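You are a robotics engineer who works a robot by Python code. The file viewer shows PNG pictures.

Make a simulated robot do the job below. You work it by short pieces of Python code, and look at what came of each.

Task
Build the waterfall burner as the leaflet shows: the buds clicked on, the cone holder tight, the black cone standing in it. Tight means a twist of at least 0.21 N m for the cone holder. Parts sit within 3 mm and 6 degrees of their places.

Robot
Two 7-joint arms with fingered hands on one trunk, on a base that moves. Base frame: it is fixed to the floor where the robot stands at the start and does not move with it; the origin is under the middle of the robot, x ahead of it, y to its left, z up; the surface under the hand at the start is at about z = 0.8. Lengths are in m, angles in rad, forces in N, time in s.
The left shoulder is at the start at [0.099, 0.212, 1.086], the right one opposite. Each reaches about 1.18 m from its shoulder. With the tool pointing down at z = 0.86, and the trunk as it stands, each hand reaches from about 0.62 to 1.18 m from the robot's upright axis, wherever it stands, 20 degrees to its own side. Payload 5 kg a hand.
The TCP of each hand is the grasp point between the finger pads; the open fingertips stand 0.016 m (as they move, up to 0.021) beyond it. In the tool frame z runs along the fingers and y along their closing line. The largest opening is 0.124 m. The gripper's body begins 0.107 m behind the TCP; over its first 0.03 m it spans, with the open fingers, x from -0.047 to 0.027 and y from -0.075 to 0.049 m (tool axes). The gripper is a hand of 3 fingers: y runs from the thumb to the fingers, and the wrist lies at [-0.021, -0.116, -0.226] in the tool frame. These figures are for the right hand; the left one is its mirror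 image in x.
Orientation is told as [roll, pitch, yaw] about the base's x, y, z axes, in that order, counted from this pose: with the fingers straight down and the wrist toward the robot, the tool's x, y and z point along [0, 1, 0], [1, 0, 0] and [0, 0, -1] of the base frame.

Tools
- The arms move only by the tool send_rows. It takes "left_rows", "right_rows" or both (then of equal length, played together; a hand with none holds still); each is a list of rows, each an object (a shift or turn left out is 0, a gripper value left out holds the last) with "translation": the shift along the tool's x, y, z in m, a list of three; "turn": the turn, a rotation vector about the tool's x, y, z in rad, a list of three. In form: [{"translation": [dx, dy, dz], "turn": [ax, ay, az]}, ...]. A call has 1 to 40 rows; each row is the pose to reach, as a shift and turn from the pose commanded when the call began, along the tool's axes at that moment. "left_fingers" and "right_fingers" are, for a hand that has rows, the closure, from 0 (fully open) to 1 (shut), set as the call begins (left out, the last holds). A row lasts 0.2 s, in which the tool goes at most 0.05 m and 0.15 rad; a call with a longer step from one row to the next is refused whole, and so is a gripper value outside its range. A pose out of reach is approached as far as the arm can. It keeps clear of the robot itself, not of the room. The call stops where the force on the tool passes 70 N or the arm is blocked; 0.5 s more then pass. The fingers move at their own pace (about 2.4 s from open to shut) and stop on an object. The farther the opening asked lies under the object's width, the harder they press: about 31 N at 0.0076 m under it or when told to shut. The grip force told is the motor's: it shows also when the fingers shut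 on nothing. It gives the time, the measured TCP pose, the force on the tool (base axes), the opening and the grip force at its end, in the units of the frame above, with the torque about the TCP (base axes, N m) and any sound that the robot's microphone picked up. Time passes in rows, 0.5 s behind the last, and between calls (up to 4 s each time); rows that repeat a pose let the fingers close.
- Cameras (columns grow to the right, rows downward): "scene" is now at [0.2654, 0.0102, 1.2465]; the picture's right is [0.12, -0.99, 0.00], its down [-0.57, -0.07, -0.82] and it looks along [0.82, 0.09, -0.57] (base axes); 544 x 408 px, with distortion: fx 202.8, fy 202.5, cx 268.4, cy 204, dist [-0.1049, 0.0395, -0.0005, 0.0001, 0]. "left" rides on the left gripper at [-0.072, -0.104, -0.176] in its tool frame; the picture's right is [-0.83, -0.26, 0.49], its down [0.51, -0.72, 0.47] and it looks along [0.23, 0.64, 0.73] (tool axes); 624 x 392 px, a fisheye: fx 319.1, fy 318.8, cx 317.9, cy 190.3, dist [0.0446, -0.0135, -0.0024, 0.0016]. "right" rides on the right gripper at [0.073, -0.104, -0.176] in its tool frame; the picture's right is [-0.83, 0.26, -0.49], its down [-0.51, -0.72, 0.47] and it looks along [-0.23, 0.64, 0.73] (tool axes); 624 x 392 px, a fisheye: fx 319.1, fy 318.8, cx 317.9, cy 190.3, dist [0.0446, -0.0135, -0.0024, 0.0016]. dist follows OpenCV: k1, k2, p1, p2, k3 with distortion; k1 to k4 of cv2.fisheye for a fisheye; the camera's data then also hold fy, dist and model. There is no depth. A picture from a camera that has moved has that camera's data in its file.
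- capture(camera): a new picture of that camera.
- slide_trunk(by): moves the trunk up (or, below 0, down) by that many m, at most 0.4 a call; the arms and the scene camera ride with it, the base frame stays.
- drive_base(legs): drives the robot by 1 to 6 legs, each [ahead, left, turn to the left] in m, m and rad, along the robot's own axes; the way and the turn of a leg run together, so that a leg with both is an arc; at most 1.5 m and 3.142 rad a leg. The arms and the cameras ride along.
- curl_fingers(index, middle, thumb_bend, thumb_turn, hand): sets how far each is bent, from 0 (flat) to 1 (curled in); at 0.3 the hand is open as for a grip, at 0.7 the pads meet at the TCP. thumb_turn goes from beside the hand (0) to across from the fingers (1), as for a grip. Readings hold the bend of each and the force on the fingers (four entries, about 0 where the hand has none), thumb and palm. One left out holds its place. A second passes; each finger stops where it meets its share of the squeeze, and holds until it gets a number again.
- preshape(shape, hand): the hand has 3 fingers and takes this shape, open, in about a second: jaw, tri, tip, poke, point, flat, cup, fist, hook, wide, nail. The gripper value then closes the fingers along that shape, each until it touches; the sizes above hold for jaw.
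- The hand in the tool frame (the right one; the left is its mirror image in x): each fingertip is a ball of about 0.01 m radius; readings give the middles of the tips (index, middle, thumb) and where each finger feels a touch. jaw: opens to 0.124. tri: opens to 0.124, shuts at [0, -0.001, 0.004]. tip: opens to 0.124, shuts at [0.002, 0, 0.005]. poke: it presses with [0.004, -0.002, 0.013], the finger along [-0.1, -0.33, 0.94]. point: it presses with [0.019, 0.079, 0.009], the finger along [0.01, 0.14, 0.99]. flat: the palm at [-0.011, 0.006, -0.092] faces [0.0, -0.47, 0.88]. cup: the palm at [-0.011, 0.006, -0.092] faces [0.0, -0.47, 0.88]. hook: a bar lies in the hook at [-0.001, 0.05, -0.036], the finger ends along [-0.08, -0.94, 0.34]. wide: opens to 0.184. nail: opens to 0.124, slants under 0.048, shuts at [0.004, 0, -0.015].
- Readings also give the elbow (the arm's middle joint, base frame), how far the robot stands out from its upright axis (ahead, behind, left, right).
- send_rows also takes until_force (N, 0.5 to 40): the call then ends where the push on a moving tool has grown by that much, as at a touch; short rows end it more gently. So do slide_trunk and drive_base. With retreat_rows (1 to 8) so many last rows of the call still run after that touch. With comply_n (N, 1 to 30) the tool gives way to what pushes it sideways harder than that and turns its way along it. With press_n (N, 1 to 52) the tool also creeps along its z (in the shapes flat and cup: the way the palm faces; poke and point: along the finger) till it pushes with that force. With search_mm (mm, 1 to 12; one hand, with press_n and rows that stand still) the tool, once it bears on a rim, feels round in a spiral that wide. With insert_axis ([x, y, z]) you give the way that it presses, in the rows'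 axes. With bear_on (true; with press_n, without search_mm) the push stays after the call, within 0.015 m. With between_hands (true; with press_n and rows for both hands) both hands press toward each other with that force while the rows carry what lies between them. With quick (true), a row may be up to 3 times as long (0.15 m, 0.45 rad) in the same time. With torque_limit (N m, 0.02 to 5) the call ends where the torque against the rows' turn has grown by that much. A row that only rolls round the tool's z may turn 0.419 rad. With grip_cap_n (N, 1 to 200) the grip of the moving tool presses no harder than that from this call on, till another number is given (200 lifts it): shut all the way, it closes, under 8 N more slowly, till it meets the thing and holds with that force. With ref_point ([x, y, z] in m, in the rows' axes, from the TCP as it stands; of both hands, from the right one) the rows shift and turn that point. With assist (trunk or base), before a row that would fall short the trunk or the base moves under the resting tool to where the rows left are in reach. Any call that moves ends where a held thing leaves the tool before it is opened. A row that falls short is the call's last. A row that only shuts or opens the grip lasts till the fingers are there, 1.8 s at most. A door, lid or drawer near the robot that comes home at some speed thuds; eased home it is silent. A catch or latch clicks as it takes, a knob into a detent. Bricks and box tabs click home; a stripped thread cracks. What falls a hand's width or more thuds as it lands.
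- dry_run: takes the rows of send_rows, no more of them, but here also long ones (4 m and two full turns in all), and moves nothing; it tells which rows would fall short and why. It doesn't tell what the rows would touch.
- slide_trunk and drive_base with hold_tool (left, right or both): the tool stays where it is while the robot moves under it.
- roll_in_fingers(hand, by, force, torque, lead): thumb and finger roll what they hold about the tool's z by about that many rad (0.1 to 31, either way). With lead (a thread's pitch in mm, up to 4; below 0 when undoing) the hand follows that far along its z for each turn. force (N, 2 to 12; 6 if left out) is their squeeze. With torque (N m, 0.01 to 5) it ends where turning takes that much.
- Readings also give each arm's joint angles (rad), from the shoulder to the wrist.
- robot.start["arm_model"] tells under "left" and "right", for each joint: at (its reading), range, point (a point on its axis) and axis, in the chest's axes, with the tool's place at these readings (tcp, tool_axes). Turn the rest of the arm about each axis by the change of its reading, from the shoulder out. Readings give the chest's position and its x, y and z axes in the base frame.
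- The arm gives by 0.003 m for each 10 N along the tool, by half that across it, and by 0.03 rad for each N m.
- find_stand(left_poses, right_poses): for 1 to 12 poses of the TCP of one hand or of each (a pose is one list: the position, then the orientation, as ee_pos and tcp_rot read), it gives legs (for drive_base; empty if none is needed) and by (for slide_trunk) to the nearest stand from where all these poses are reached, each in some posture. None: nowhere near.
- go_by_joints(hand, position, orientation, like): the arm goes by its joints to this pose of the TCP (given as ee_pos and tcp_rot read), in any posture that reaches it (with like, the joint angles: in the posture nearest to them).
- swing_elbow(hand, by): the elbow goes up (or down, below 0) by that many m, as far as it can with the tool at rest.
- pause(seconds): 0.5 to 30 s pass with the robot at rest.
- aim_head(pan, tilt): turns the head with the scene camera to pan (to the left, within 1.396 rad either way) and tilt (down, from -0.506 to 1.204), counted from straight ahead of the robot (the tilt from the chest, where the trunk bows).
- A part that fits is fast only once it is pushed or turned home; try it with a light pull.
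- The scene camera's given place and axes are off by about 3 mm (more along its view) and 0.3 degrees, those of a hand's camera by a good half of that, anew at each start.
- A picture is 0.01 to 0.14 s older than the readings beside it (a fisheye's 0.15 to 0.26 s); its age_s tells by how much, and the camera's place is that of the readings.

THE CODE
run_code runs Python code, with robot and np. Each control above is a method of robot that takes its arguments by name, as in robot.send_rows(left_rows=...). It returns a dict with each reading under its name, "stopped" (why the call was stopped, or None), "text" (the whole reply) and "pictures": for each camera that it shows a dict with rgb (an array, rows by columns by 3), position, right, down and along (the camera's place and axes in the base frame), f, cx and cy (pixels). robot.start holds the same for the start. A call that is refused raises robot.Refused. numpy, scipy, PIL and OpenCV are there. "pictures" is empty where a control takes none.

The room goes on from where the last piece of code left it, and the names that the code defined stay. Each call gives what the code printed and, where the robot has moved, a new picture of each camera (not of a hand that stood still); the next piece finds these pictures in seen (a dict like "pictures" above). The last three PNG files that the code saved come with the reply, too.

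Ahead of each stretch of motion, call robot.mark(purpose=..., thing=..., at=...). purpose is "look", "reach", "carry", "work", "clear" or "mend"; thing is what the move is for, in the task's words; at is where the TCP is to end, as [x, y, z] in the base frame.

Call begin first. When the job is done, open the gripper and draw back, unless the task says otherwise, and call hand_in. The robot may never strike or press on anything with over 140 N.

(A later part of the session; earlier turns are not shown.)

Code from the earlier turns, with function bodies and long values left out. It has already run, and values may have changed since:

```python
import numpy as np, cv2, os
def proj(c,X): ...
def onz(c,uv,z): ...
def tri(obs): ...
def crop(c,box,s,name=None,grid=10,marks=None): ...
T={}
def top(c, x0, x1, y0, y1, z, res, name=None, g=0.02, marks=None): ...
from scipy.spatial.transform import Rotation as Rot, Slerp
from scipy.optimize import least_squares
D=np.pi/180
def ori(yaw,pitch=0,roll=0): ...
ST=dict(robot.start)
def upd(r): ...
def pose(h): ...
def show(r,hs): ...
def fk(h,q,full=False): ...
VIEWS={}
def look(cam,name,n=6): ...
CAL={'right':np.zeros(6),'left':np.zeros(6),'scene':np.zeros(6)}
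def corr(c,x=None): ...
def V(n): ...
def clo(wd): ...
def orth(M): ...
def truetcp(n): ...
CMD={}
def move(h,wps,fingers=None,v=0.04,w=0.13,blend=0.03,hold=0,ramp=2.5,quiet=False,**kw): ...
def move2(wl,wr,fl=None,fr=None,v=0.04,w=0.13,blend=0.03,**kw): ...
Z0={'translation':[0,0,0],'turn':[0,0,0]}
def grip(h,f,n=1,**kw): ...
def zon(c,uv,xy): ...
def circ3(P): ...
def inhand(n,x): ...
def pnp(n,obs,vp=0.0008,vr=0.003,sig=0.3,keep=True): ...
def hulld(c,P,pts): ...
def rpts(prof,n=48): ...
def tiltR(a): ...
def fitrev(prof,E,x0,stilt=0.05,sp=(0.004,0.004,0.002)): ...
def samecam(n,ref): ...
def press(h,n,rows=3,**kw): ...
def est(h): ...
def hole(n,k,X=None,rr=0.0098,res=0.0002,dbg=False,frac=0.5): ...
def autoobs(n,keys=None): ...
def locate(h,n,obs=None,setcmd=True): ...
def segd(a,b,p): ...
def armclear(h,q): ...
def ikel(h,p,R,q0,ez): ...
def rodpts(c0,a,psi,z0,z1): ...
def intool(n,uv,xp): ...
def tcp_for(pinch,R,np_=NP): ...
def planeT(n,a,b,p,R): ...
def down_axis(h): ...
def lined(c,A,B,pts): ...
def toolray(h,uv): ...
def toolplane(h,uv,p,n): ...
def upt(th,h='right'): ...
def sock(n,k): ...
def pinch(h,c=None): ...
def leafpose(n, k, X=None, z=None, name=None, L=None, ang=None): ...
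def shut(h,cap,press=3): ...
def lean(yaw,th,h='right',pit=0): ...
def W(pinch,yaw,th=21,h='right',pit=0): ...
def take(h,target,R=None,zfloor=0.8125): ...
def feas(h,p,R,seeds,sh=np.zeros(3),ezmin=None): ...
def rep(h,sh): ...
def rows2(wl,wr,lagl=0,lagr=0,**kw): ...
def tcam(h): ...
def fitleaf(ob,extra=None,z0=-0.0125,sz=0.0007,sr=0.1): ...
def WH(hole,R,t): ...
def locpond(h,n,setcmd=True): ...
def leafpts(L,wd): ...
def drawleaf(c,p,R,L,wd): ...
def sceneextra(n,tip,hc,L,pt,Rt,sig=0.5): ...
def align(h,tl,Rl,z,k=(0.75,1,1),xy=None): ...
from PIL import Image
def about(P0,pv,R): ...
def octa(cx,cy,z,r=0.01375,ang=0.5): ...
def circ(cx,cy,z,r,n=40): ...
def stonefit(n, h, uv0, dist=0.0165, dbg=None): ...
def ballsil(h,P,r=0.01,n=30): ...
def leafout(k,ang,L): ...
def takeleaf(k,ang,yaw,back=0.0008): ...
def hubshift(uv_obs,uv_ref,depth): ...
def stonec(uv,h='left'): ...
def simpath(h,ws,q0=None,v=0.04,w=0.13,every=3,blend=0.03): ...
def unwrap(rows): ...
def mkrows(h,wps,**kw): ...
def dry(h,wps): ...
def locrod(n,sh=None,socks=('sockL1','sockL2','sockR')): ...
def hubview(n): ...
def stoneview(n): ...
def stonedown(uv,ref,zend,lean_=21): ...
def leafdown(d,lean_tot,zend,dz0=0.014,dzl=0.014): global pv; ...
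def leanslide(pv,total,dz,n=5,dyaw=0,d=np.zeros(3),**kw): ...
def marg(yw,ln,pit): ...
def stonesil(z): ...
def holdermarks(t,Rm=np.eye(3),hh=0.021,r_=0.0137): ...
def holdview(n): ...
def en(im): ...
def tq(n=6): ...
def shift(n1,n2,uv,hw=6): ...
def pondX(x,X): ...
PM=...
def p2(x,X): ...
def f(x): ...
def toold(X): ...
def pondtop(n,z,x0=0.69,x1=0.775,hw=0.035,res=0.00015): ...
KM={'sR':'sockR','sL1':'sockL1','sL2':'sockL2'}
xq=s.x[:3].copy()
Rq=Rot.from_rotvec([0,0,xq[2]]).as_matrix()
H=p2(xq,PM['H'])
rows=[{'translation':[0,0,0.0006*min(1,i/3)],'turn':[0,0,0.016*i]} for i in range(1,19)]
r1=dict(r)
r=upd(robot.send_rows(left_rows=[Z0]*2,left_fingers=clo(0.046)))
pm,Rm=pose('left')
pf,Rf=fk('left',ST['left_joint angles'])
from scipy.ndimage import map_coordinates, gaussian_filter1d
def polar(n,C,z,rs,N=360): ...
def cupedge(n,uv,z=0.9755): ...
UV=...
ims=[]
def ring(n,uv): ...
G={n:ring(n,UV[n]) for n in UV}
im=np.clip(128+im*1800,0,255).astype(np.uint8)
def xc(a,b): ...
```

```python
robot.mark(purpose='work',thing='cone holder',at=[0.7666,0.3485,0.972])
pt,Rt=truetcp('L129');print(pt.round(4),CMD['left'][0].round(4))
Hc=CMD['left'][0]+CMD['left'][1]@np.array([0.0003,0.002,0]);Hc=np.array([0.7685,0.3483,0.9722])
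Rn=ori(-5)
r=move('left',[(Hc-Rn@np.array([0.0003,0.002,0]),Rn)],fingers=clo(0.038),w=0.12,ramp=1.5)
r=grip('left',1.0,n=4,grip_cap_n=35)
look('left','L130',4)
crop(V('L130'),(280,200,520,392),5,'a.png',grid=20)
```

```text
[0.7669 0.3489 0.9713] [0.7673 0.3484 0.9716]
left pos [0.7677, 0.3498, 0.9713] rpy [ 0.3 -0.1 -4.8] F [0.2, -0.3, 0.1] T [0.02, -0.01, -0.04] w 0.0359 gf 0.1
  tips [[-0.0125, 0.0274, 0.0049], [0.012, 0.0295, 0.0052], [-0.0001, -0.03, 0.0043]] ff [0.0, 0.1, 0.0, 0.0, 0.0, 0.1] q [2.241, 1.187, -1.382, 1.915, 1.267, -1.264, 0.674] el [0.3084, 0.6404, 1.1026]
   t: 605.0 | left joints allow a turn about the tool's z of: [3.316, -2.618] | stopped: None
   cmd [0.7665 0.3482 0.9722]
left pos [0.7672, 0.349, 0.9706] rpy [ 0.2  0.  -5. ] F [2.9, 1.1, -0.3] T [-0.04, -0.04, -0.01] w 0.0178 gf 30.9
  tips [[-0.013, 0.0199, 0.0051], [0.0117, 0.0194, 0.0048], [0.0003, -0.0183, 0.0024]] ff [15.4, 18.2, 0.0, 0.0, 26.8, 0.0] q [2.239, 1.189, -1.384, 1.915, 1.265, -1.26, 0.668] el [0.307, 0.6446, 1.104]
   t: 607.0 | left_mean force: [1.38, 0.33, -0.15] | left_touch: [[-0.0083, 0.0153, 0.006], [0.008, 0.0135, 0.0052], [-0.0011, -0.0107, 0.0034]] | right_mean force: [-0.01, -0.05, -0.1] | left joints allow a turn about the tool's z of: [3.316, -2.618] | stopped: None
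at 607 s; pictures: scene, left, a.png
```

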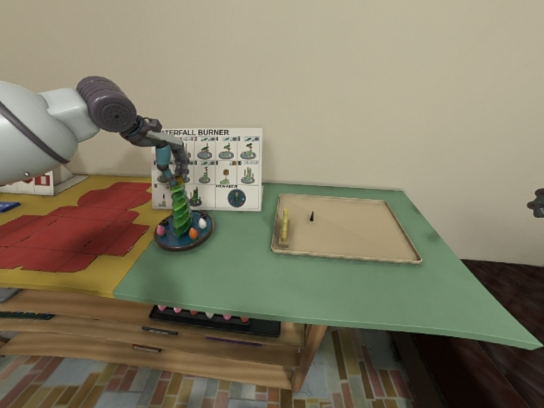

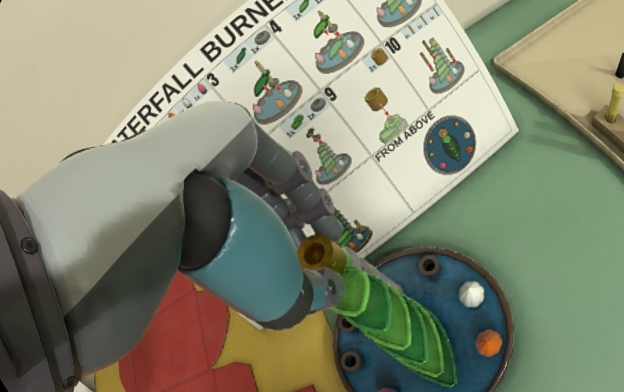

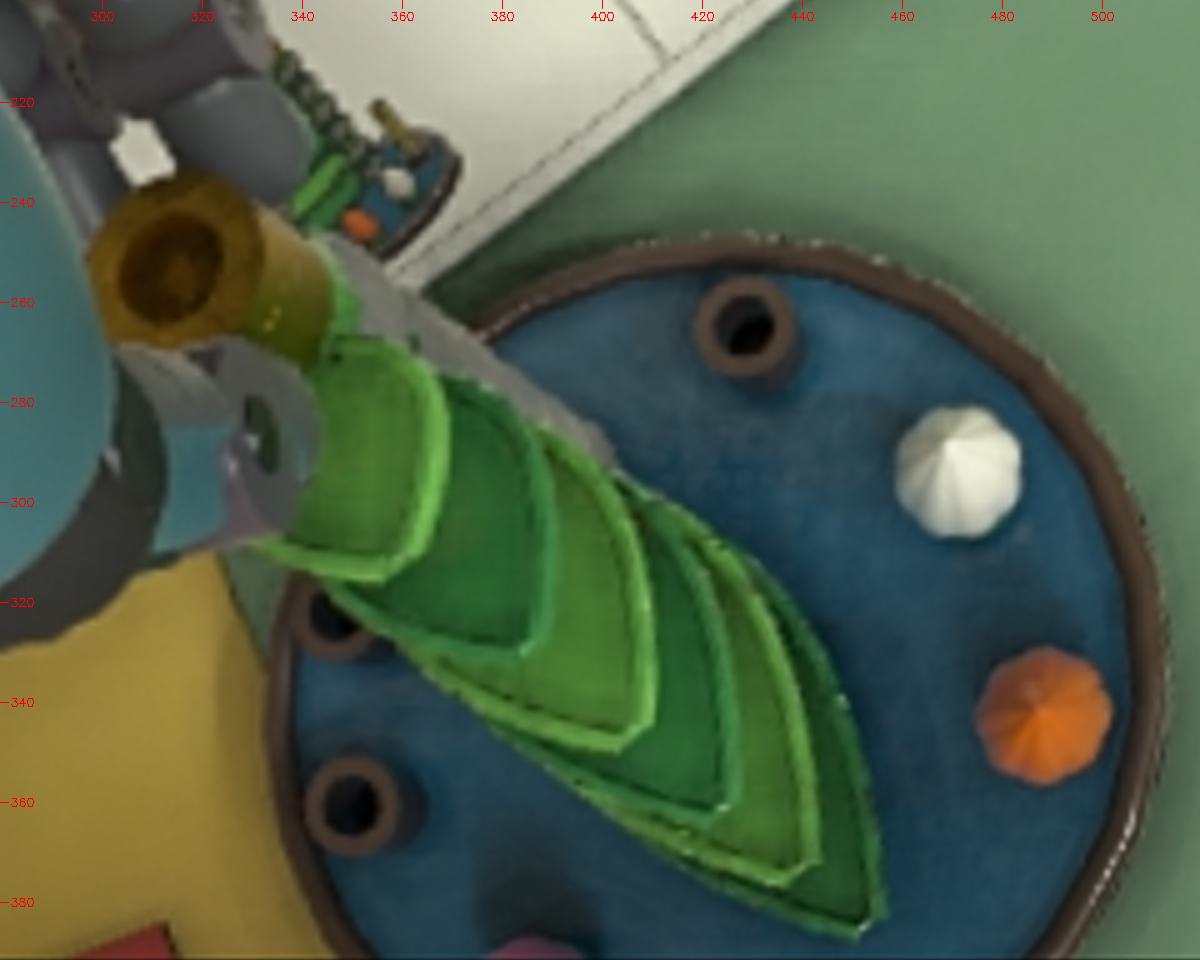

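```python
look('scene','S31',4)
robot.mark(purpose='work',thing='cone holder',at=[0.7666,0.3485,0.972])
tz=0.0;log=[];reached=False
for st in range(3):
    n=6
    rows=[{'translation':[0,0.0003*min(1,i/3) if st==0 else 0,0.0006*min(1,i/3) if st==0 else 0],'turn':[0,0,0.025*i]} for i in range(1,n+1)]
    r=upd(robot.send_rows(left_rows=rows,torque_limit=max(0.07,0.27-tz),ref_point=[0.0,0.002,0]))
    tz=r['left_torque'][2];log.append(dict(r))
    VIEWS['tmp']=dict(r['pictures']['scene'],cam='scene')
    sw=shift('S31','tmp',(192,232))-shift('S31','tmp',(236,196));print('orange shift',sw.round(2))
    if r['stopped'] or tz>0.26: reached=True;break
    if np.hypot(*sw)>1.5: break
if reached: r=upd(robot.send_rows(left_rows=[Z0]*2,left_fingers=clo(0.046)));log.append(dict(r))
for x in log: show(x,['left'])
pm,Rm=pose('left');pf,Rf=fk('left',ST['left_joint angles']);CMD['left']=((pm+pf)/2,orth(Rm+Rf))
look('left','L131',4)
crop(V('L131'),(280,200,520,392),5,'a.png',grid=20)
```

```text
Traceback (most recent call last):
  File "code235", line 9, in <module>
    VIEWS['tmp']=dict(r['pictures']['scene'],cam='scene')
                      ~~~~~~~~~~~~~^^^^^^^^^
KeyError: 'scene'
at 609 s; pictures: scene, left
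```

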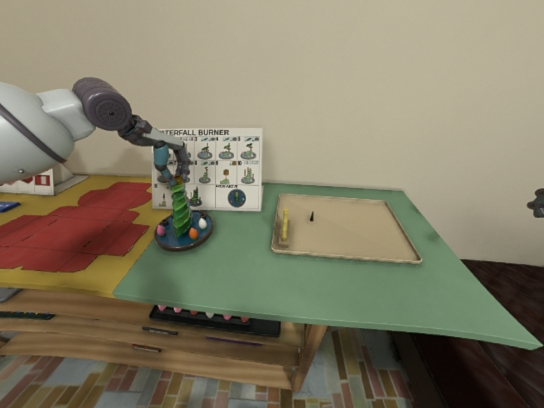

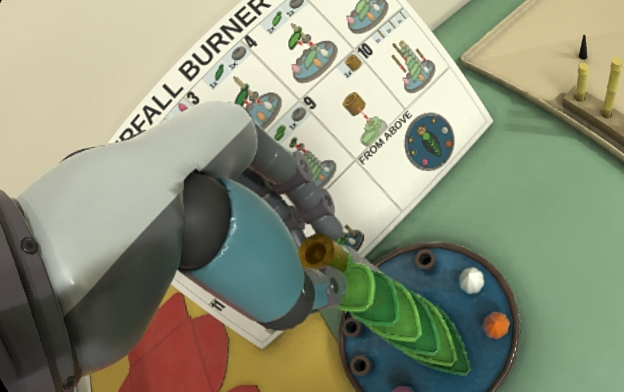

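```python
for x in log: show(x,['left'])
look('scene','tmp',4)
print((shift('S31','tmp',(192,232))-shift('S31','tmp',(236,196))).round(2))
```

```text
left pos [0.7692, 0.3503, 0.97] rpy [  0.3  -0.1 -13.5] F [0.3, 4.2, 0.7] T [0.04, -0.11, 0.2] w 0.017 gf 30.9
  tips [[-0.013, 0.0199, 0.0051], [0.0123, 0.0175, 0.0037], [-0.0029, -0.0184, 0.0028]] ff [16.0, 16.6, 0.1, 0.0, 28.7, 0.0] q [2.222, 1.197, -1.365, 1.881, 1.356, -1.206, 0.48] el [0.3079, 0.6436, 1.1019]
   t: 608.7 | left_touch: [[-0.0098, 0.0143, 0.005], [0.0068, 0.013, 0.0069], [-0.0019, -0.0108, 0.0026]] | left joints allow a turn about the tool's z of: [3.142, -2.793] | stopped: None
[ 0.03 -0.09]
at 609 s; pictures: none, as the robot has not moved
```

```python
robot.mark(purpose='work',thing='cone holder',at=[0.7675,0.3495,0.971])
d=pose('left')[1].T@np.array([0,0.001,0])
rows=[{'translation':(d*min(1,i/3)).tolist(),'turn':[0,0,0.02*i]} for i in range(1,11)]
r=upd(robot.send_rows(left_rows=rows,torque_limit=0.08,ref_point=[-0.001,0.002,0]));log=[dict(r)]
if r['stopped'] or r['left_torque'][2]>0.26:
    r=upd(robot.send_rows(left_rows=[Z0]*2,left_fingers=clo(0.046)));log.append(dict(r))
for x in log: show(x,['left'])
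pm,Rm=pose('left');pf,Rf=fk('left',ST['left_joint angles']);CMD['left']=((pm+pf)/2,orth(Rm+Rf))
look('scene','tmp',4)
print((shift('S31','tmp',(192,232))-shift('S31','tmp',(236,196))).round(2))
```

```text
left pos [0.766, 0.3503, 0.9711] rpy [  0.4  -0.2 -24.8] F [-2.1, -0.2, -0.2] T [0.07, -0.07, 0.26] w 0.0175 gf 31.1
  tips [[-0.0129, 0.0199, 0.0045], [0.014, 0.0152, 0.0041], [-0.0028, -0.0165, 0.0033]] ff [15.7, 21.2, 0.0, 0.0, 28.7, 0.1] q [2.197, 1.203, -1.335, 1.836, 1.491, -1.164, 0.218] el [0.3035, 0.6442, 1.0966]
   t: 611.0 | left_touch: [[-0.0086, 0.0154, 0.0047], [0.0091, 0.0116, 0.007], [-0.0024, -0.01, 0.0024]] | left joints allow a turn about the tool's z of: [2.967, -2.967] | stopped: None
[-0.03 -0.07]
at 611 s; pictures: scene, left
```

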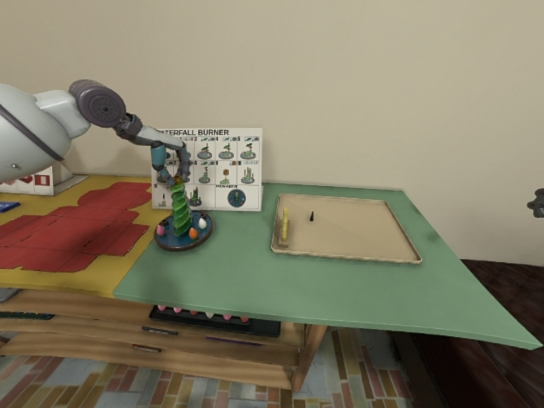

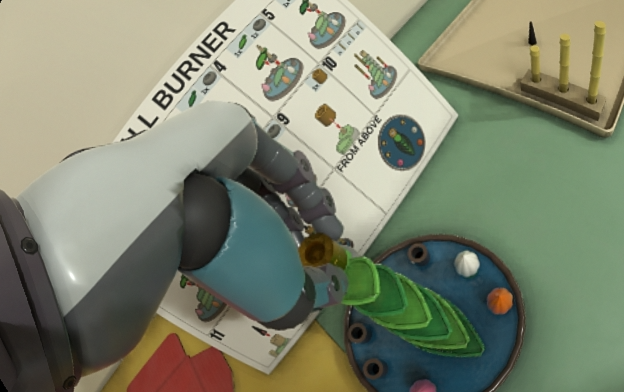

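```python
robot.mark(purpose='work',thing='cone holder',at=[0.7665,0.3497,0.971])
d=pose('left')[1].T@np.array([-0.0003,0,0])
rows=[{'translation':(d*min(1,i/3)).tolist(),'turn':[0,0,0.02*i]} for i in range(1,7)]
r=upd(robot.send_rows(left_rows=rows,torque_limit=0.05,ref_point=[-0.0017,0.004,0]));log=[dict(r)]
for i in range(3):
    r=upd(robot.pause(seconds=0.5));log.append(dict(r))
    if r['left_grip_width']<0.014 or r['left_torque'][2]<0.12: break
r=upd(robot.send_rows(left_rows=[Z0]*2,left_fingers=clo(0.046)));log.append(dict(r))
for x in log: show(x,['left'])
pm,Rm=pose('left');pf,Rf=fk('left',ST['left_joint angles']);CMD['left']=((pm+pf)/2,orth(Rm+Rf))
look('scene','S32',6)
print((shift('S31','S32',(192,232))-shift('S31','S32',(236,196))).round(2))
look('left','L131',8)
crop(V('L131'),(280,200,520,392),5,'a.png',grid=20)
```

```text
left pos [0.7699, 0.3517, 0.9712] rpy [  0.    0.1 -31.9] F [7.2, 4.4, -0.7] T [-0.04, -0.01, 0.02] w 0.0149 gf 30.8
  tips [[-0.0128, 0.0201, 0.0052], [0.0119, 0.0144, 0.004], [0.0106, -0.0103, 0.0008]] ff [22.2, 10.6, 0.1, 0.0, 24.5, 0.1] q [2.183, 1.192, -1.316, 1.789, 1.585, -1.161, 0.049] el [0.3114, 0.6399, 1.0951]
   t: 612.6 | left_touch: [[-0.0098, 0.0151, 0.0051], [0.0067, 0.0093, 0.0073], [0.0059, -0.0068, 0.0012]] | left joints allow a turn about the tool's z of: [2.793, -3.142] | stopped: None
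left pos [0.7701, 0.3529, 0.9728] rpy [  0.2   0.  -32. ] F [7.9, 4.0, 0.4] T [0.03, 0.01, -0.03] w 0.0146 gf 31.3
  tips [[-0.0139, 0.0197, 0.0053], [0.0115, 0.013, 0.0043], [0.0096, -0.0122, 0.0002]] ff [23.5, 7.9, 0.1, 0.0, 27.7, 0.1] q [2.183, 1.19, -1.314, 1.787, 1.587, -1.162, 0.045] el [0.3114, 0.6399, 1.0951]
   t: 613.2 | left_mean force: [7.41, 3.65, -0.21] | left_touch: [[-0.011, 0.0158, 0.0047], [0.0077, 0.0093, 0.0062], [0.0045, -0.0072, 0.002]] | right_mean force: [-0.12, -0.06, 0.02] | stopped: None
left pos [0.77, 0.3499, 0.9731] rpy [  0.2   0.  -32. ] F [0.2, -0.1, -0.1] T [0.03, -0.02, -0.03] w 0.0462 gf 0.0
  tips [[-0.0125, 0.0334, 0.0049], [0.0115, 0.0332, 0.0051], [-0.0004, -0.0335, 0.0029]] ff [0.0, 0.1, 0.0, 0.1, 0.0, 0.0] q [2.183, 1.19, -1.314, 1.787, 1.587, -1.162, 0.045] el [0.3066, 0.6415, 1.0923]
   t: 615.2 | left_mean force: [2.5, 2.97, 0.05] | right_mean force: [0.18, 0.02, -0.06] | left joints allow a turn about the tool's z of: [2.793, -3.142] | stopped: None
[0.13 0.06]
at 615 s; pictures: scene, left, a.png
```

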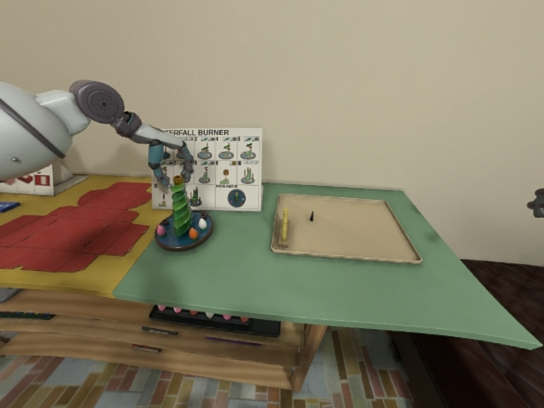

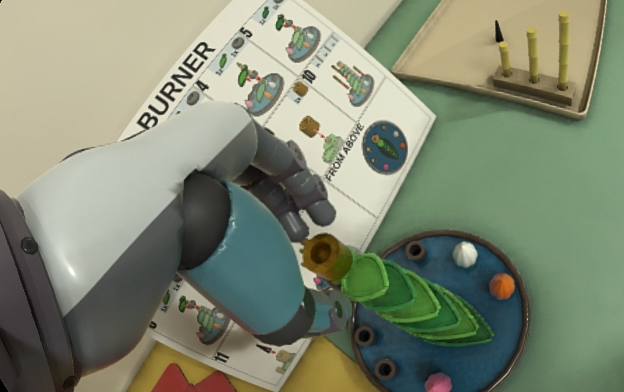

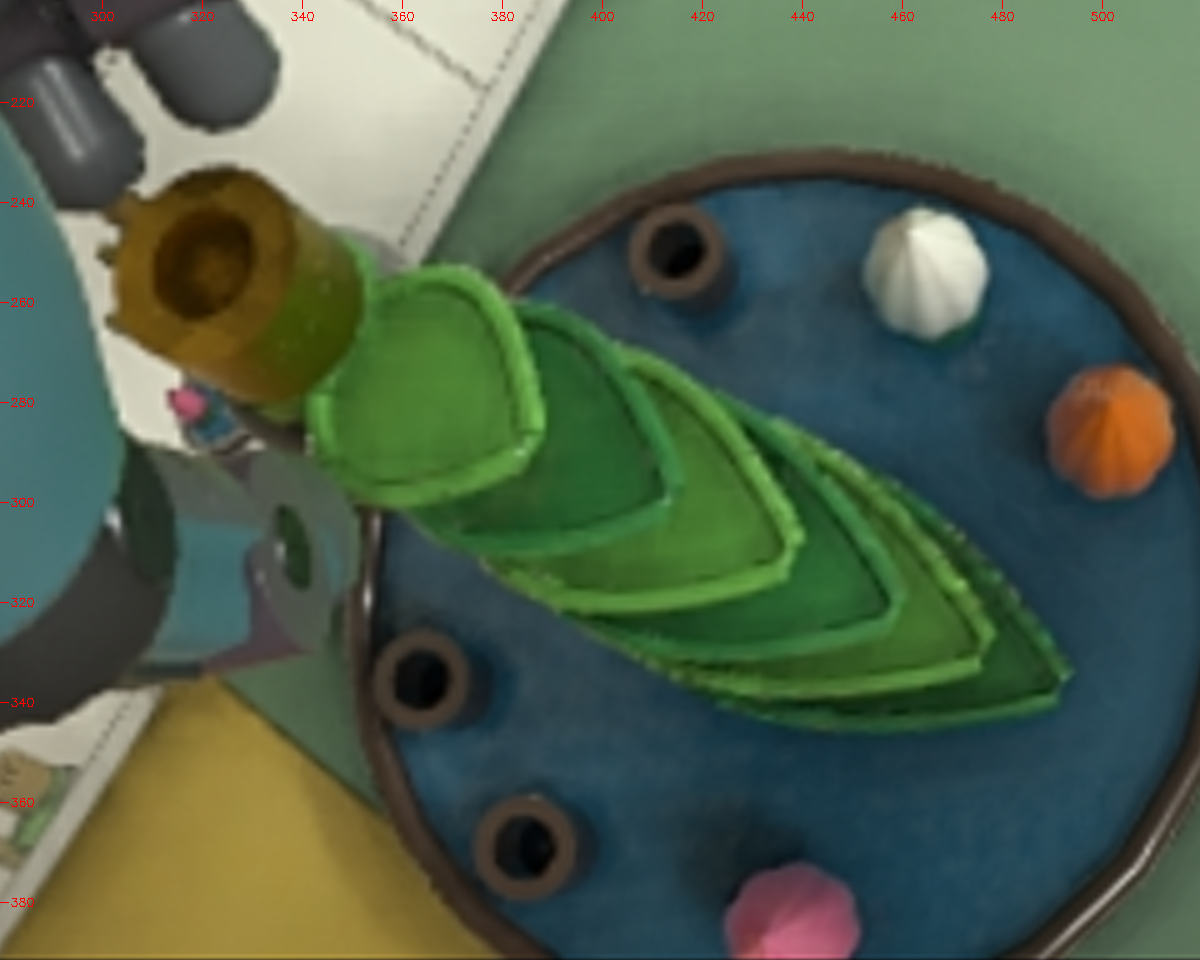

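```python
print('heard:',ST.get('heard'))
def fitpond(n,extra=None,setT=True):
    global xq,Rq,H
    ob={}
    for k,kk in KM.items():
        o=sock(n,kk)
        if o and 95<o[1]<135: ob[k]=o[0]
        else: print('skip',k,o)
    if extra: ob.update(extra)
    def g(x):
        c=corr(VIEWS[n],CAL[VIEWS[n]['cam']]+x[3:])
        return np.concatenate([(proj(c,p2(x,PM[k]))-u)/0.3 for k,u in ob.items()]+[x[3:6]/0.0008,x[6:]/0.003,(x[:2]-xq[:2])/0.001,[(x[2]-xq[2])/0.01]])
    s=least_squares(g,np.r_[xq,np.zeros(6)],x_scale=0.002);print(s.x[:2].round(4),round(s.x[2]/D,2),'cam',(s.x[3:6]*1000).round(1),(s.x[6:]/D).round(2),'res',s.fun[:2*len(ob)].round(1))
    if setT:
        xq=s.x[:3].copy();VIEWS[n]['dx']=s.x[3:];Rq=Rot.from_rotvec([0,0,xq[2]]).as_matrix();H=p2(xq,PM['H'])
        for k,kk in KM.items(): T[kk]=p2(xq,PM[k])
for n in('L129','L131'): fitpond(n,setT=(n=='L131'))
print({k:T[k].round(4) for k in KM.values()},H.round(4))
for k in('pink','or','wh'): pass
for k,uv in {'pink':(160,229),'or':(192,232),'wh':(201,222),'leafl':(236,196),'tray':(273,247)}.items(): print(k,shift('S28','S32',uv).round(2))
Image.fromarray(np.hstack([pondtop('L131',0.947),pondtop('L131',0.954),pondtop('L131',0.9755)])).save('a.png')
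crop(V('L131'),(440,0,620,130),7,'b.png',grid=10)
crop(V('L126'),(385,35,510,200),7,'c.png',grid=10)
```

```text
heard: snap
[ 0.0234 -0.0032] 10.68 cam [0.3 0.3 0.6] [ 0.04 -0.04 -0.04] res [ 0.1  1.2 -0.4 -0.4  0.4 -0.7]
[ 0.024  -0.0037] 9.9 cam [0.6 1.  0.6] [ 0.21 -0.09 -0.  ] res [-0.3  1.7 -0.2 -0.6  0.8 -0.7]
{'sockR': array([0.772 , 0.2922, 0.8296]), 'sockL1': array([0.7665, 0.3964, 0.8296]), 'sockL2': array([0.727 , 0.4106, 0.8295])} [0.7687 0.3476 0.9755]
pink [0.94 0.68]
or [0.61 1.07]
wh [0.73 1.03]
leafl [0.16 0.9 ]
tray [0.15 1.04]
at 615 s; pictures: a.png, b.png, c.png
```

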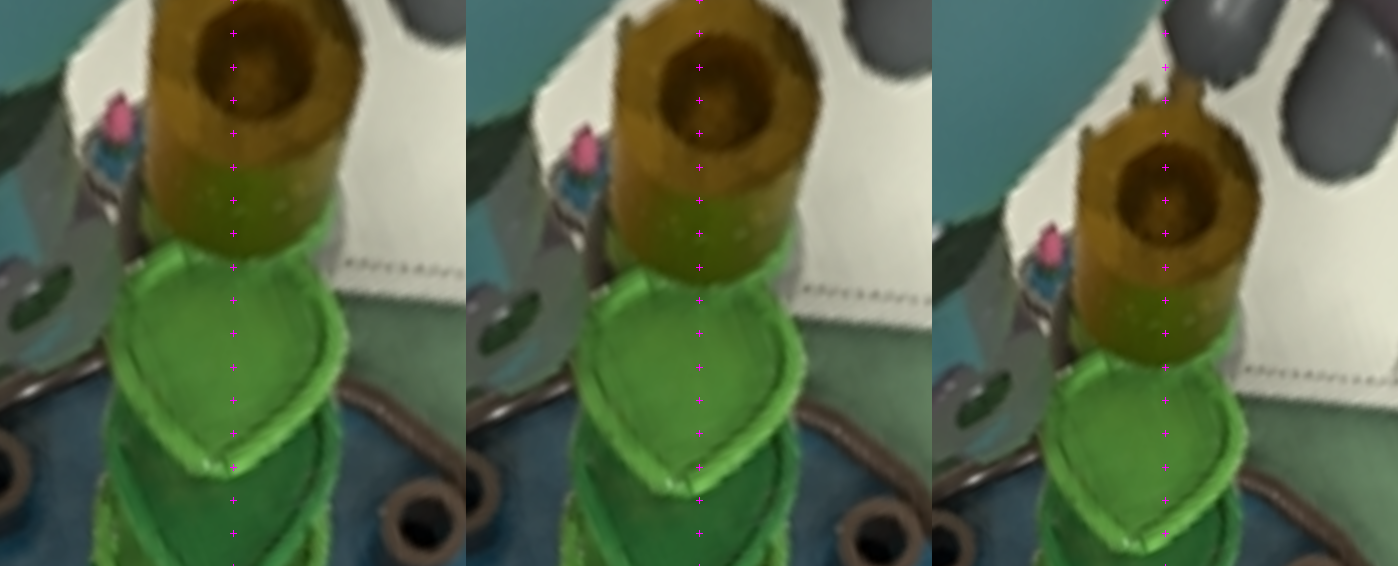

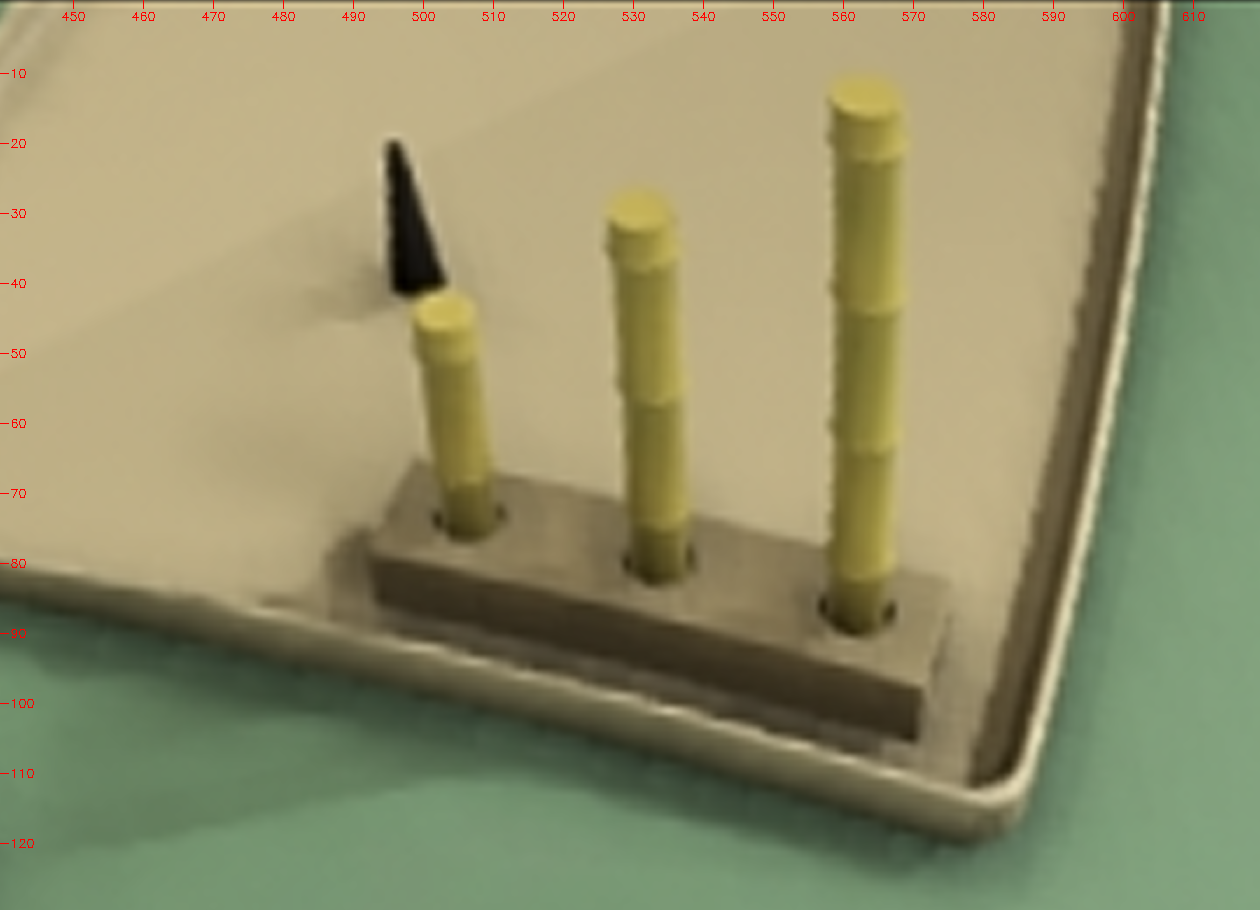

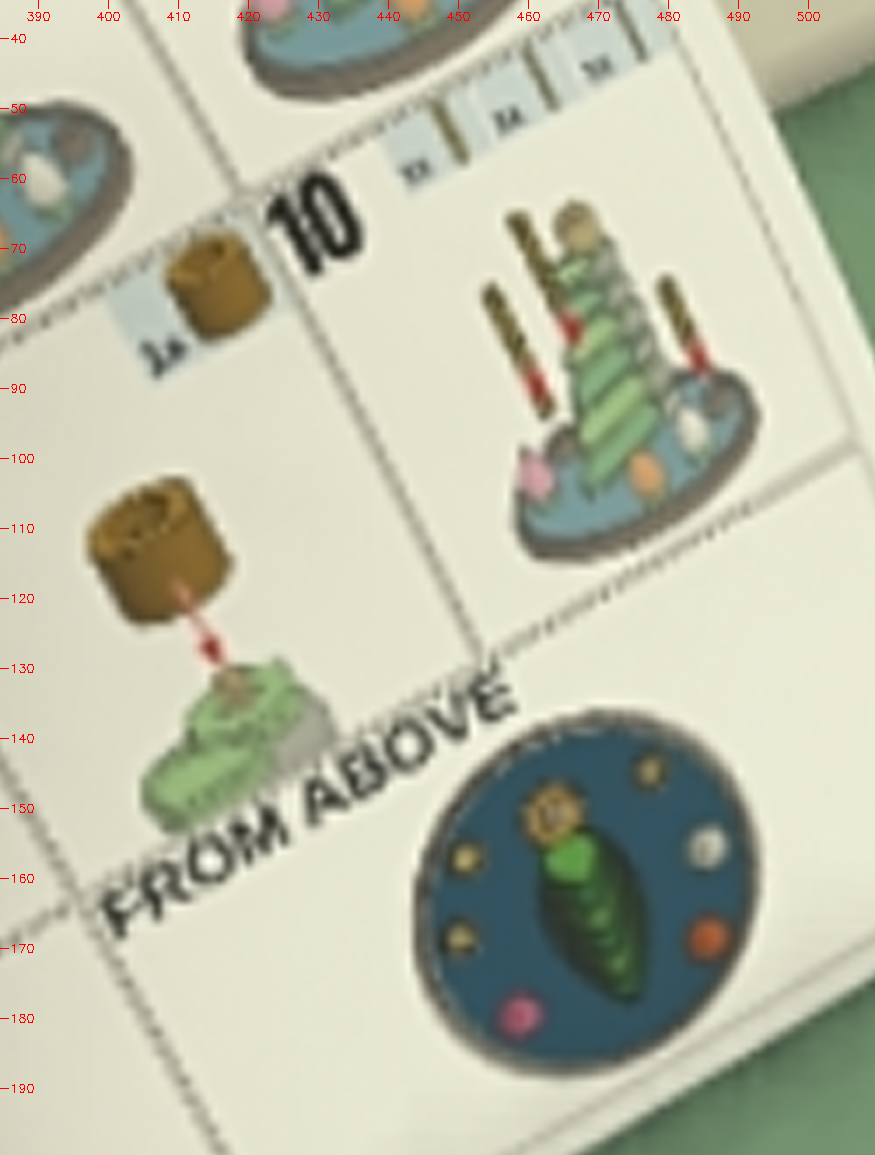

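```python
CT={'L':np.array([0.7015,0.0124,0.932]),'M':np.array([0.7422,0.0133,0.901]),'S':np.array([0.7824,0.0128,0.869])}
for k,uv,hv in[('L',(563,13.5),(562,86.5)),('M',(531,29.5),(533.3,79.7)),('S',(503,44),(506.3,73.5))]:
    print(k,proj(V('L131'),CT[k]).round(1),uv,proj(V('L131'),T['h'+k]).round(1),hv)
tc=np.array([-0.0003,0.0033,0])
Rg=ori(-8)
p,R=CMD['left']
ws=[(p+[0,0,0.04],R),(np.array([0.74,0.25,1.015]),ori(-26)),(np.r_[(CT['L']-Rg@tc)[:2],0.995]+[0.003,0.04,0],ori(-10)),(np.r_[(CT['L']-Rg@tc)[:2],0.962],Rg)]
q=simpath('left',ws,every=2);print(dry('left',ws)[:300])
```

```text
L [561.5  12.5] (563, 13.5) [560.3  86.5] (562, 86.5)
M [528.7  29.8] (531, 29.5) [531.8  80.3] (533.3, 79.7)
S [500.9  45.3] (503, 44) [504.9  74.3] (506.3, 73.5)
0 [0.769 0.351 0.98 ] [ 2.19  1.18 -1.31  1.78  1.59 -1.18  0.05] 0.0 clr (array([0.499, 1.   ]), array([0.31 , 0.643, 1.095]))
2 [0.759 0.316 1.013] [ 2.24  1.15 -1.3   1.83  1.56 -1.23  0.18] 0.0 clr (array([0.489, 1.   ]), array([0.323, 0.635, 1.107]))
4 [0.74  0.245 1.014] [ 2.27  1.09 -1.32  1.95  1.45 -1.26  0.45] 0.0 clr (array([0.434, 1.   ]), array([0.349, 0.62 , 1.113]))
6 [0.725 0.174 1.007] [ 2.28  0.99 -1.34  2.03  1.32 -1.33  0.73] 0.0 clr (array([0.381, 1.   ]), array([0.389, 0.592, 1.12 ]))
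8 [0.711 0.102 1.   ] [ 2.3   0.85 -1.37  2.08  1.22 -1.42  1.  ] 0.0 clr (array([0.338, 1.   ]), array([0.437, 0.549, 1.128]))
10 [0.7   0.035 0.98 ] [ 2.3   0.71 -1.41  2.09  1.14 -1.5   1.21] 0.0 clr (array([0.302, 1.   ]), array([0.481, 0.498, 1.13 ]))
12 [0.698 0.013 0.962] [ 2.28  0.66 -1.43  2.09  1.1  -1.52  1.28] 0.0 clr (array([0.282, 1.   ]), array([0.495, 0.479, 1.124]))
every row is in reach
left fingertips at the last pose, as now bent (base frame): [[0.727, -0.003, 0.956], [0.73, 0.021, 0.956], [0.662, 0.018, 0.958]]
at 615 s; pictures: scene
```

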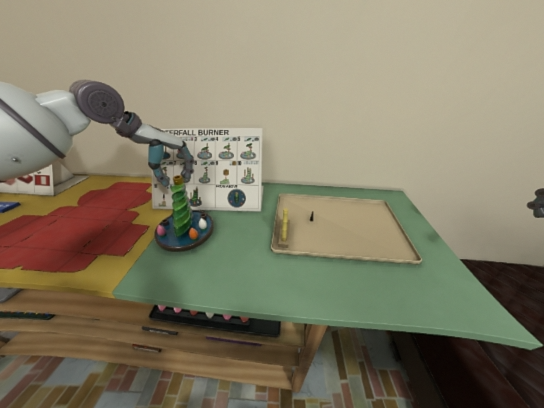

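```python
robot.mark(purpose='reach',thing='long cane',at=[0.698,0.013,0.924])
ws[0]=(p+[-0.002,-0.002,0.048],R);ws[1]=(np.array([0.74,0.25,1.02]),ori(-26))
r=move('left',ws,blend=0.018)
look('left','L132',8)
c=V('L132');crop(c,(290,220,450,350),8,'a.png',grid=10,marks=proj(c,np.vstack([circ(*CT[k],0.0055,12) for k in CT]+[circ(*T['h'+k],0.007,16) for k in CT])))
```

```text
left pos [0.6953, 0.0154, 0.9612] rpy [ 0.2  0.2 -8. ] F [0.8, 0.1, -0.3] T [-0.01, 0.03, 0.01] w 0.0461 gf 0.1
  tips [[-0.0125, 0.0334, 0.0049], [0.0115, 0.0332, 0.0051], [-0.0004, -0.0335, 0.0029]] ff [0.0, 0.0, 0.0, 0.1, 0.1, 0.0] q [2.281, 0.67, -1.436, 2.101, 1.103, -1.517, 1.281] el [0.4961, 0.4812, 1.127]
   t: 618.3 | left joints allow a turn about the tool's z of: [4.014, -2.269] | stopped: None
   cmd [0.6983 0.0132 0.962 ]
at 618 s; pictures: scene, left, a.png
```

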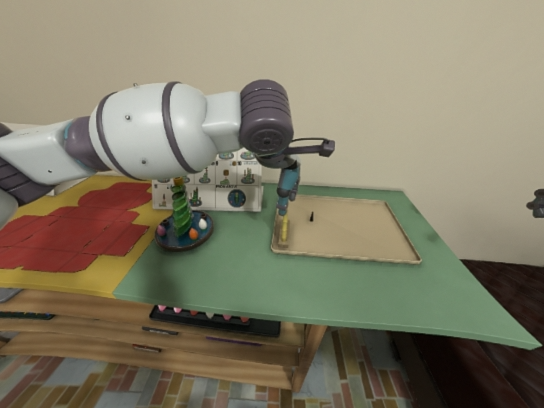

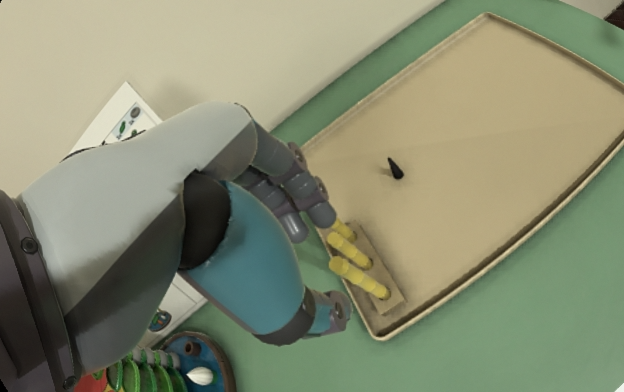

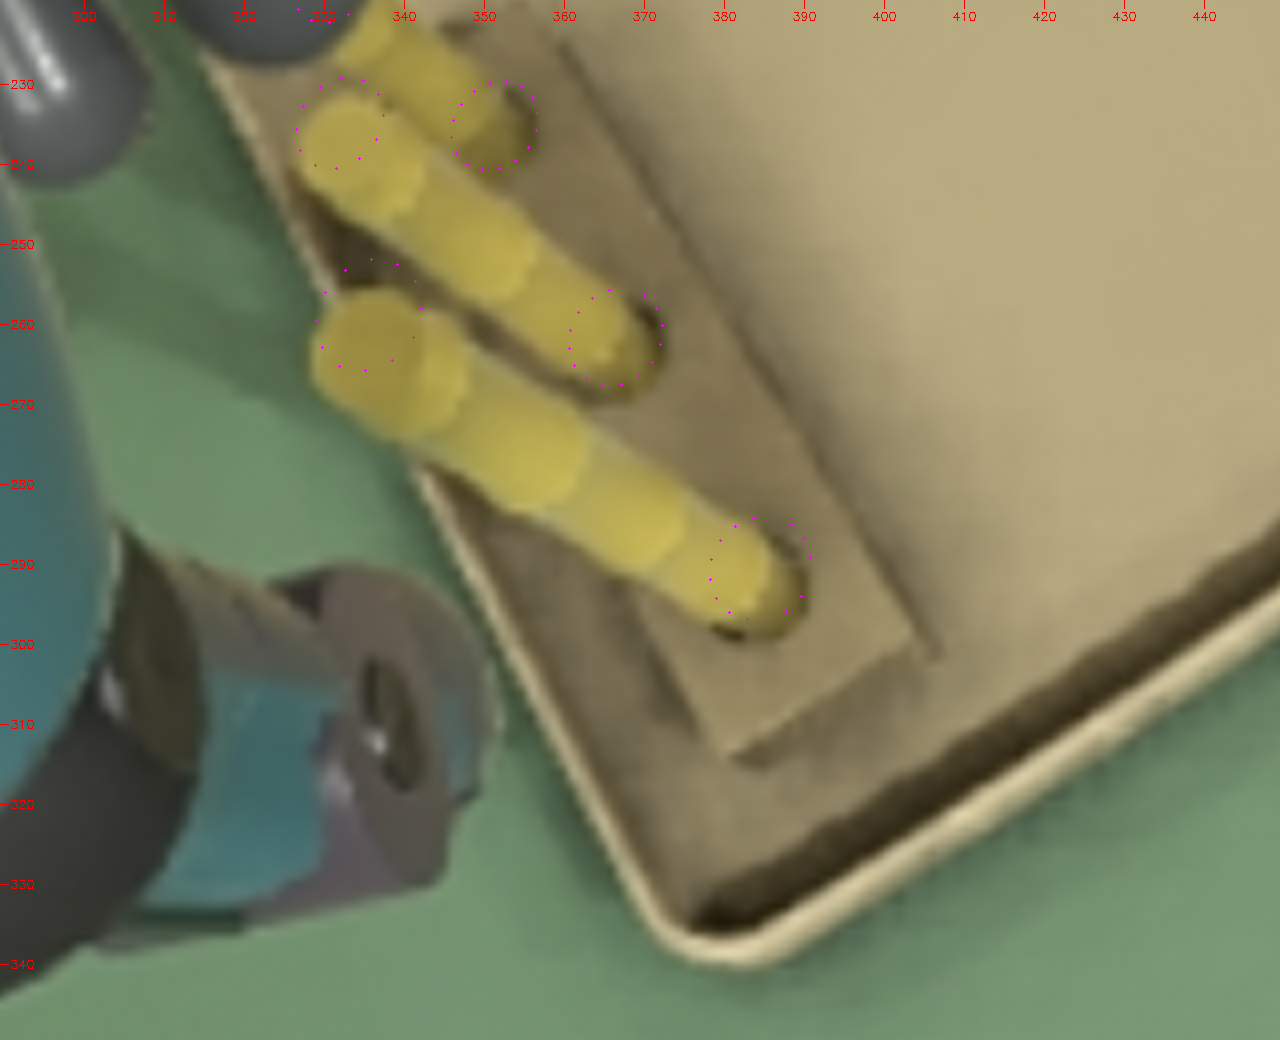

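```python
O1={'L':(563,13.5),'M':(531,29.5),'hL':(562,86.5),'hM':(533.3,79.7),'hS':(506.3,73.5),'cone':(495.8,19.8)}
O2={'L':(335.5,262.7),'M':(333.5,237.5),'hL':(383.7,292.7),'hM':(366,263),'hS':(350.5,236)}
for k in O2:
    X,res=tri([(V('L131'),np.array(O1[k])),(V('L132'),np.array(O2[k]))]);print(k,X.round(4),res)
for k,z in(('L',0.932),('L',0.930),('M',0.901),('hL',0.8175),('hM',0.8175),('hS',0.8175)): print(k,z,onz(V('L132'),np.array(O2[k]),z).round(4))
print('true',truetcp('L132')[0].round(4),'est',est('left')[0].round(4))
```

```text
L [0.6993 0.0139 0.9318] [array([0.2, 0.2]), array([-0.2, -0.4])]
M [0.739  0.0131 0.9015] [array([0.3, 0.2]), array([-0.2, -0.4])]
hL [0.6991 0.0139 0.8202] [array([-0.1, -0.1]), array([0. , 0.1])]
hM [0.7398 0.0141 0.8199] [array([-0., -0.]), array([0., 0.])]
hS [0.7799 0.0136 0.8201] [array([-0.1, -0.1]), array([0.1, 0.2])]
L 0.932 [0.6988 0.0138 0.932 ]
L 0.93 [0.7    0.0144 0.93  ]
M 0.901 [0.7389 0.0132 0.901 ]
hL 0.8175 [0.7002 0.0144 0.8175]
hM 0.8175 [0.741  0.0145 0.8175]
hS 0.8175 [0.7818 0.014  0.8175]
true [0.6942 0.0158 0.96  ] est [0.6955 0.0152 0.9618]
at 618 s; pictures: none, as the robot has not moved
```

```python
robot.mark(purpose='reach',thing='long cane',at=[0.698,0.013,0.924])
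p,R=CMD['left']
r=move('left',[(np.r_[p[:2],0.9245],R)],fingers=clo(0.03),v=0.012,ramp=1.5)
look('left','L133',6)
c=V('L133');crop(c,(280,200,420,320),8,'a.png',grid=10)
print('true',truetcp('L133')[0].round(4),'est',est('left')[0].round(4))
```

```text
left pos [0.6945, 0.013, 0.9225] rpy [ 0.1  0.3 -8. ] F [0.6, -0.1, 0.1] T [0.04, -0.01, 0.0] w 0.029 gf 0.0
  tips [[-0.013, 0.0253, 0.0049], [0.0115, 0.0238, 0.0048], [0.0007, -0.0263, 0.0048]] ff [0.0, 0.1, 0.1, 0.0, 0.0, 0.1] q [2.225, 0.672, -1.461, 2.115, 1.035, -1.494, 1.302] el [0.4952, 0.4818, 1.1044]
   t: 619.6 | left joints allow a turn about the tool's z of: [4.014, -2.269] | stopped: None
   cmd [0.6983 0.0132 0.9245]
true [0.6945 0.0141 0.9221] est [0.6951 0.0132 0.9231]
at 620 s; pictures: scene, left, a.png
```

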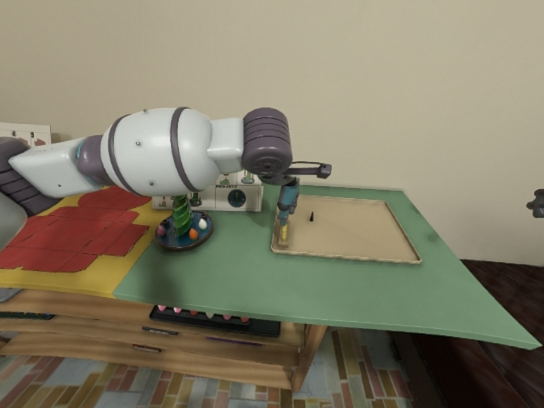

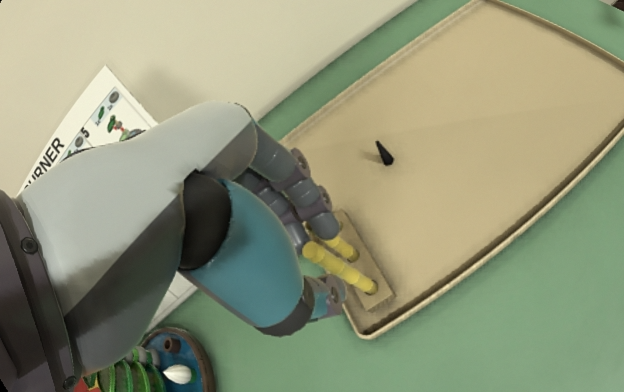

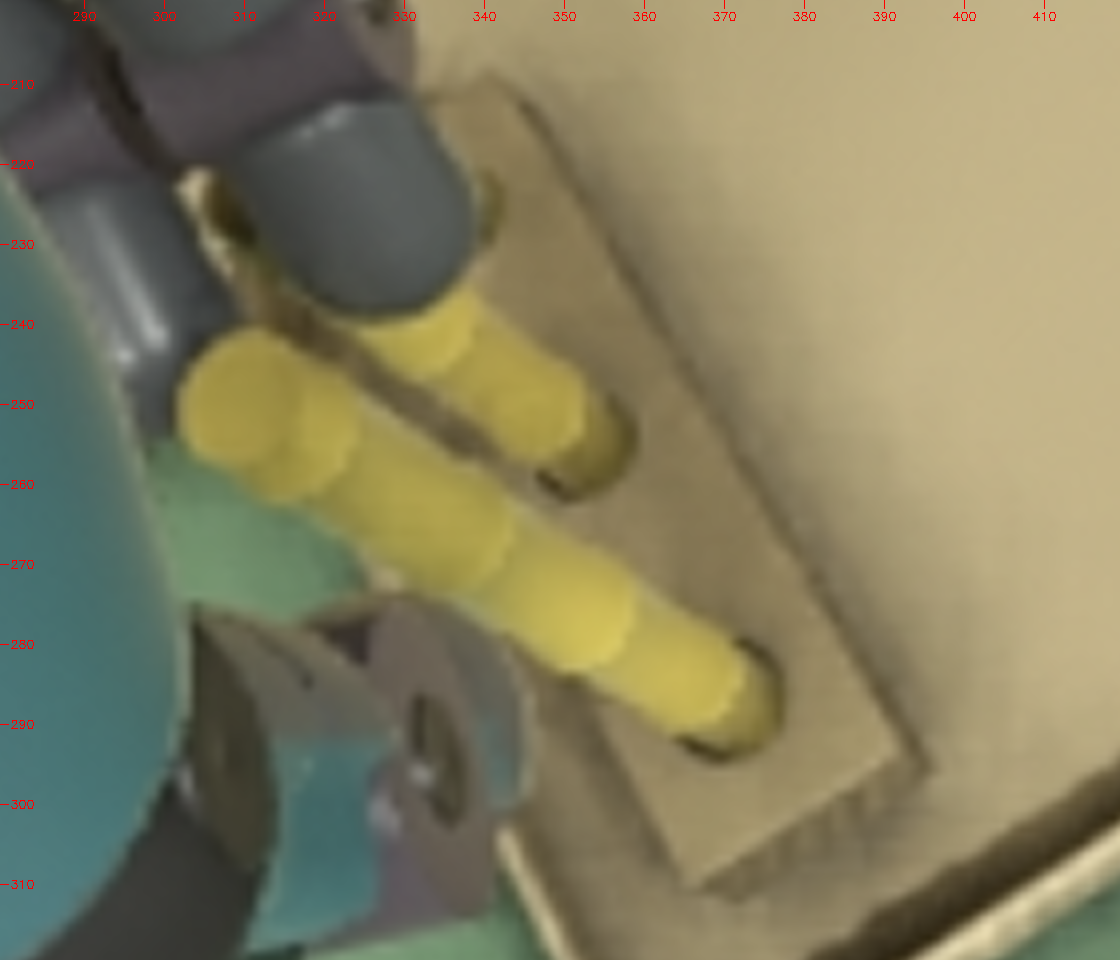

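```python
ez=np.array([0,0,1.])
a=toolplane('left',np.array([309.7,249.]),np.array([0,0,-0.009]),ez);b=toolplane('left',np.array([370.3,287.]),np.array([0,0,0.104]),ez)
print(a.round(4),b.round(4))
d=a-tc;d[2]=0;d=np.clip(d,-0.003,0.003)*0.8;print(d)
p,R=CMD['left']
robot.mark(purpose='reach',thing='long cane',at=(p+R@d).round(4).tolist())
r=move('left',[(p+R@d,R)],fingers=1.0,v=0.003,ramp=1,hold=4,grip_cap_n=12)
look('left','L134',6)
c=V('L134');crop(c,(280,200,420,320),8,'a.png',grid=10)
```

```text
[-0.0005  0.0031 -0.009 ] [0.0004 0.0047 0.104 ]
[-0.00017656 -0.0001235   0.        ]
left pos [0.6946, 0.013, 0.9224] rpy [ 0.1  0.2 -8. ] F [0.2, 0.2, -0.5] T [-0.02, -0.03, -0.02] w 0.0018 gf 8.4
  tips [[-0.0122, 0.0049, 0.0042], [0.0122, 0.011, 0.0039], [-0.0009, -0.0105, 0.0029]] ff [6.1, 8.2, 0.1, 0.0, 6.7, 0.0] q [2.224, 0.672, -1.461, 2.115, 1.033, -1.494, 1.302] el [0.4952, 0.4818, 1.1044]
   t: 622.0 | left_mean force: [0.5, -0.18, -0.06] | left_touch: [[-0.0045, 0.0046, 0.0045], [0.0054, 0.0069, 0.0058], [-0.0014, -0.0022, 0.0033]] | right_mean force: [0.13, 0.1, 0.1] | left joints allow a turn about the tool's z of: [4.014, -2.269] | stopped: None
   cmd [0.6981 0.013  0.9245]
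at 622 s; pictures: scene, left, a.png
```

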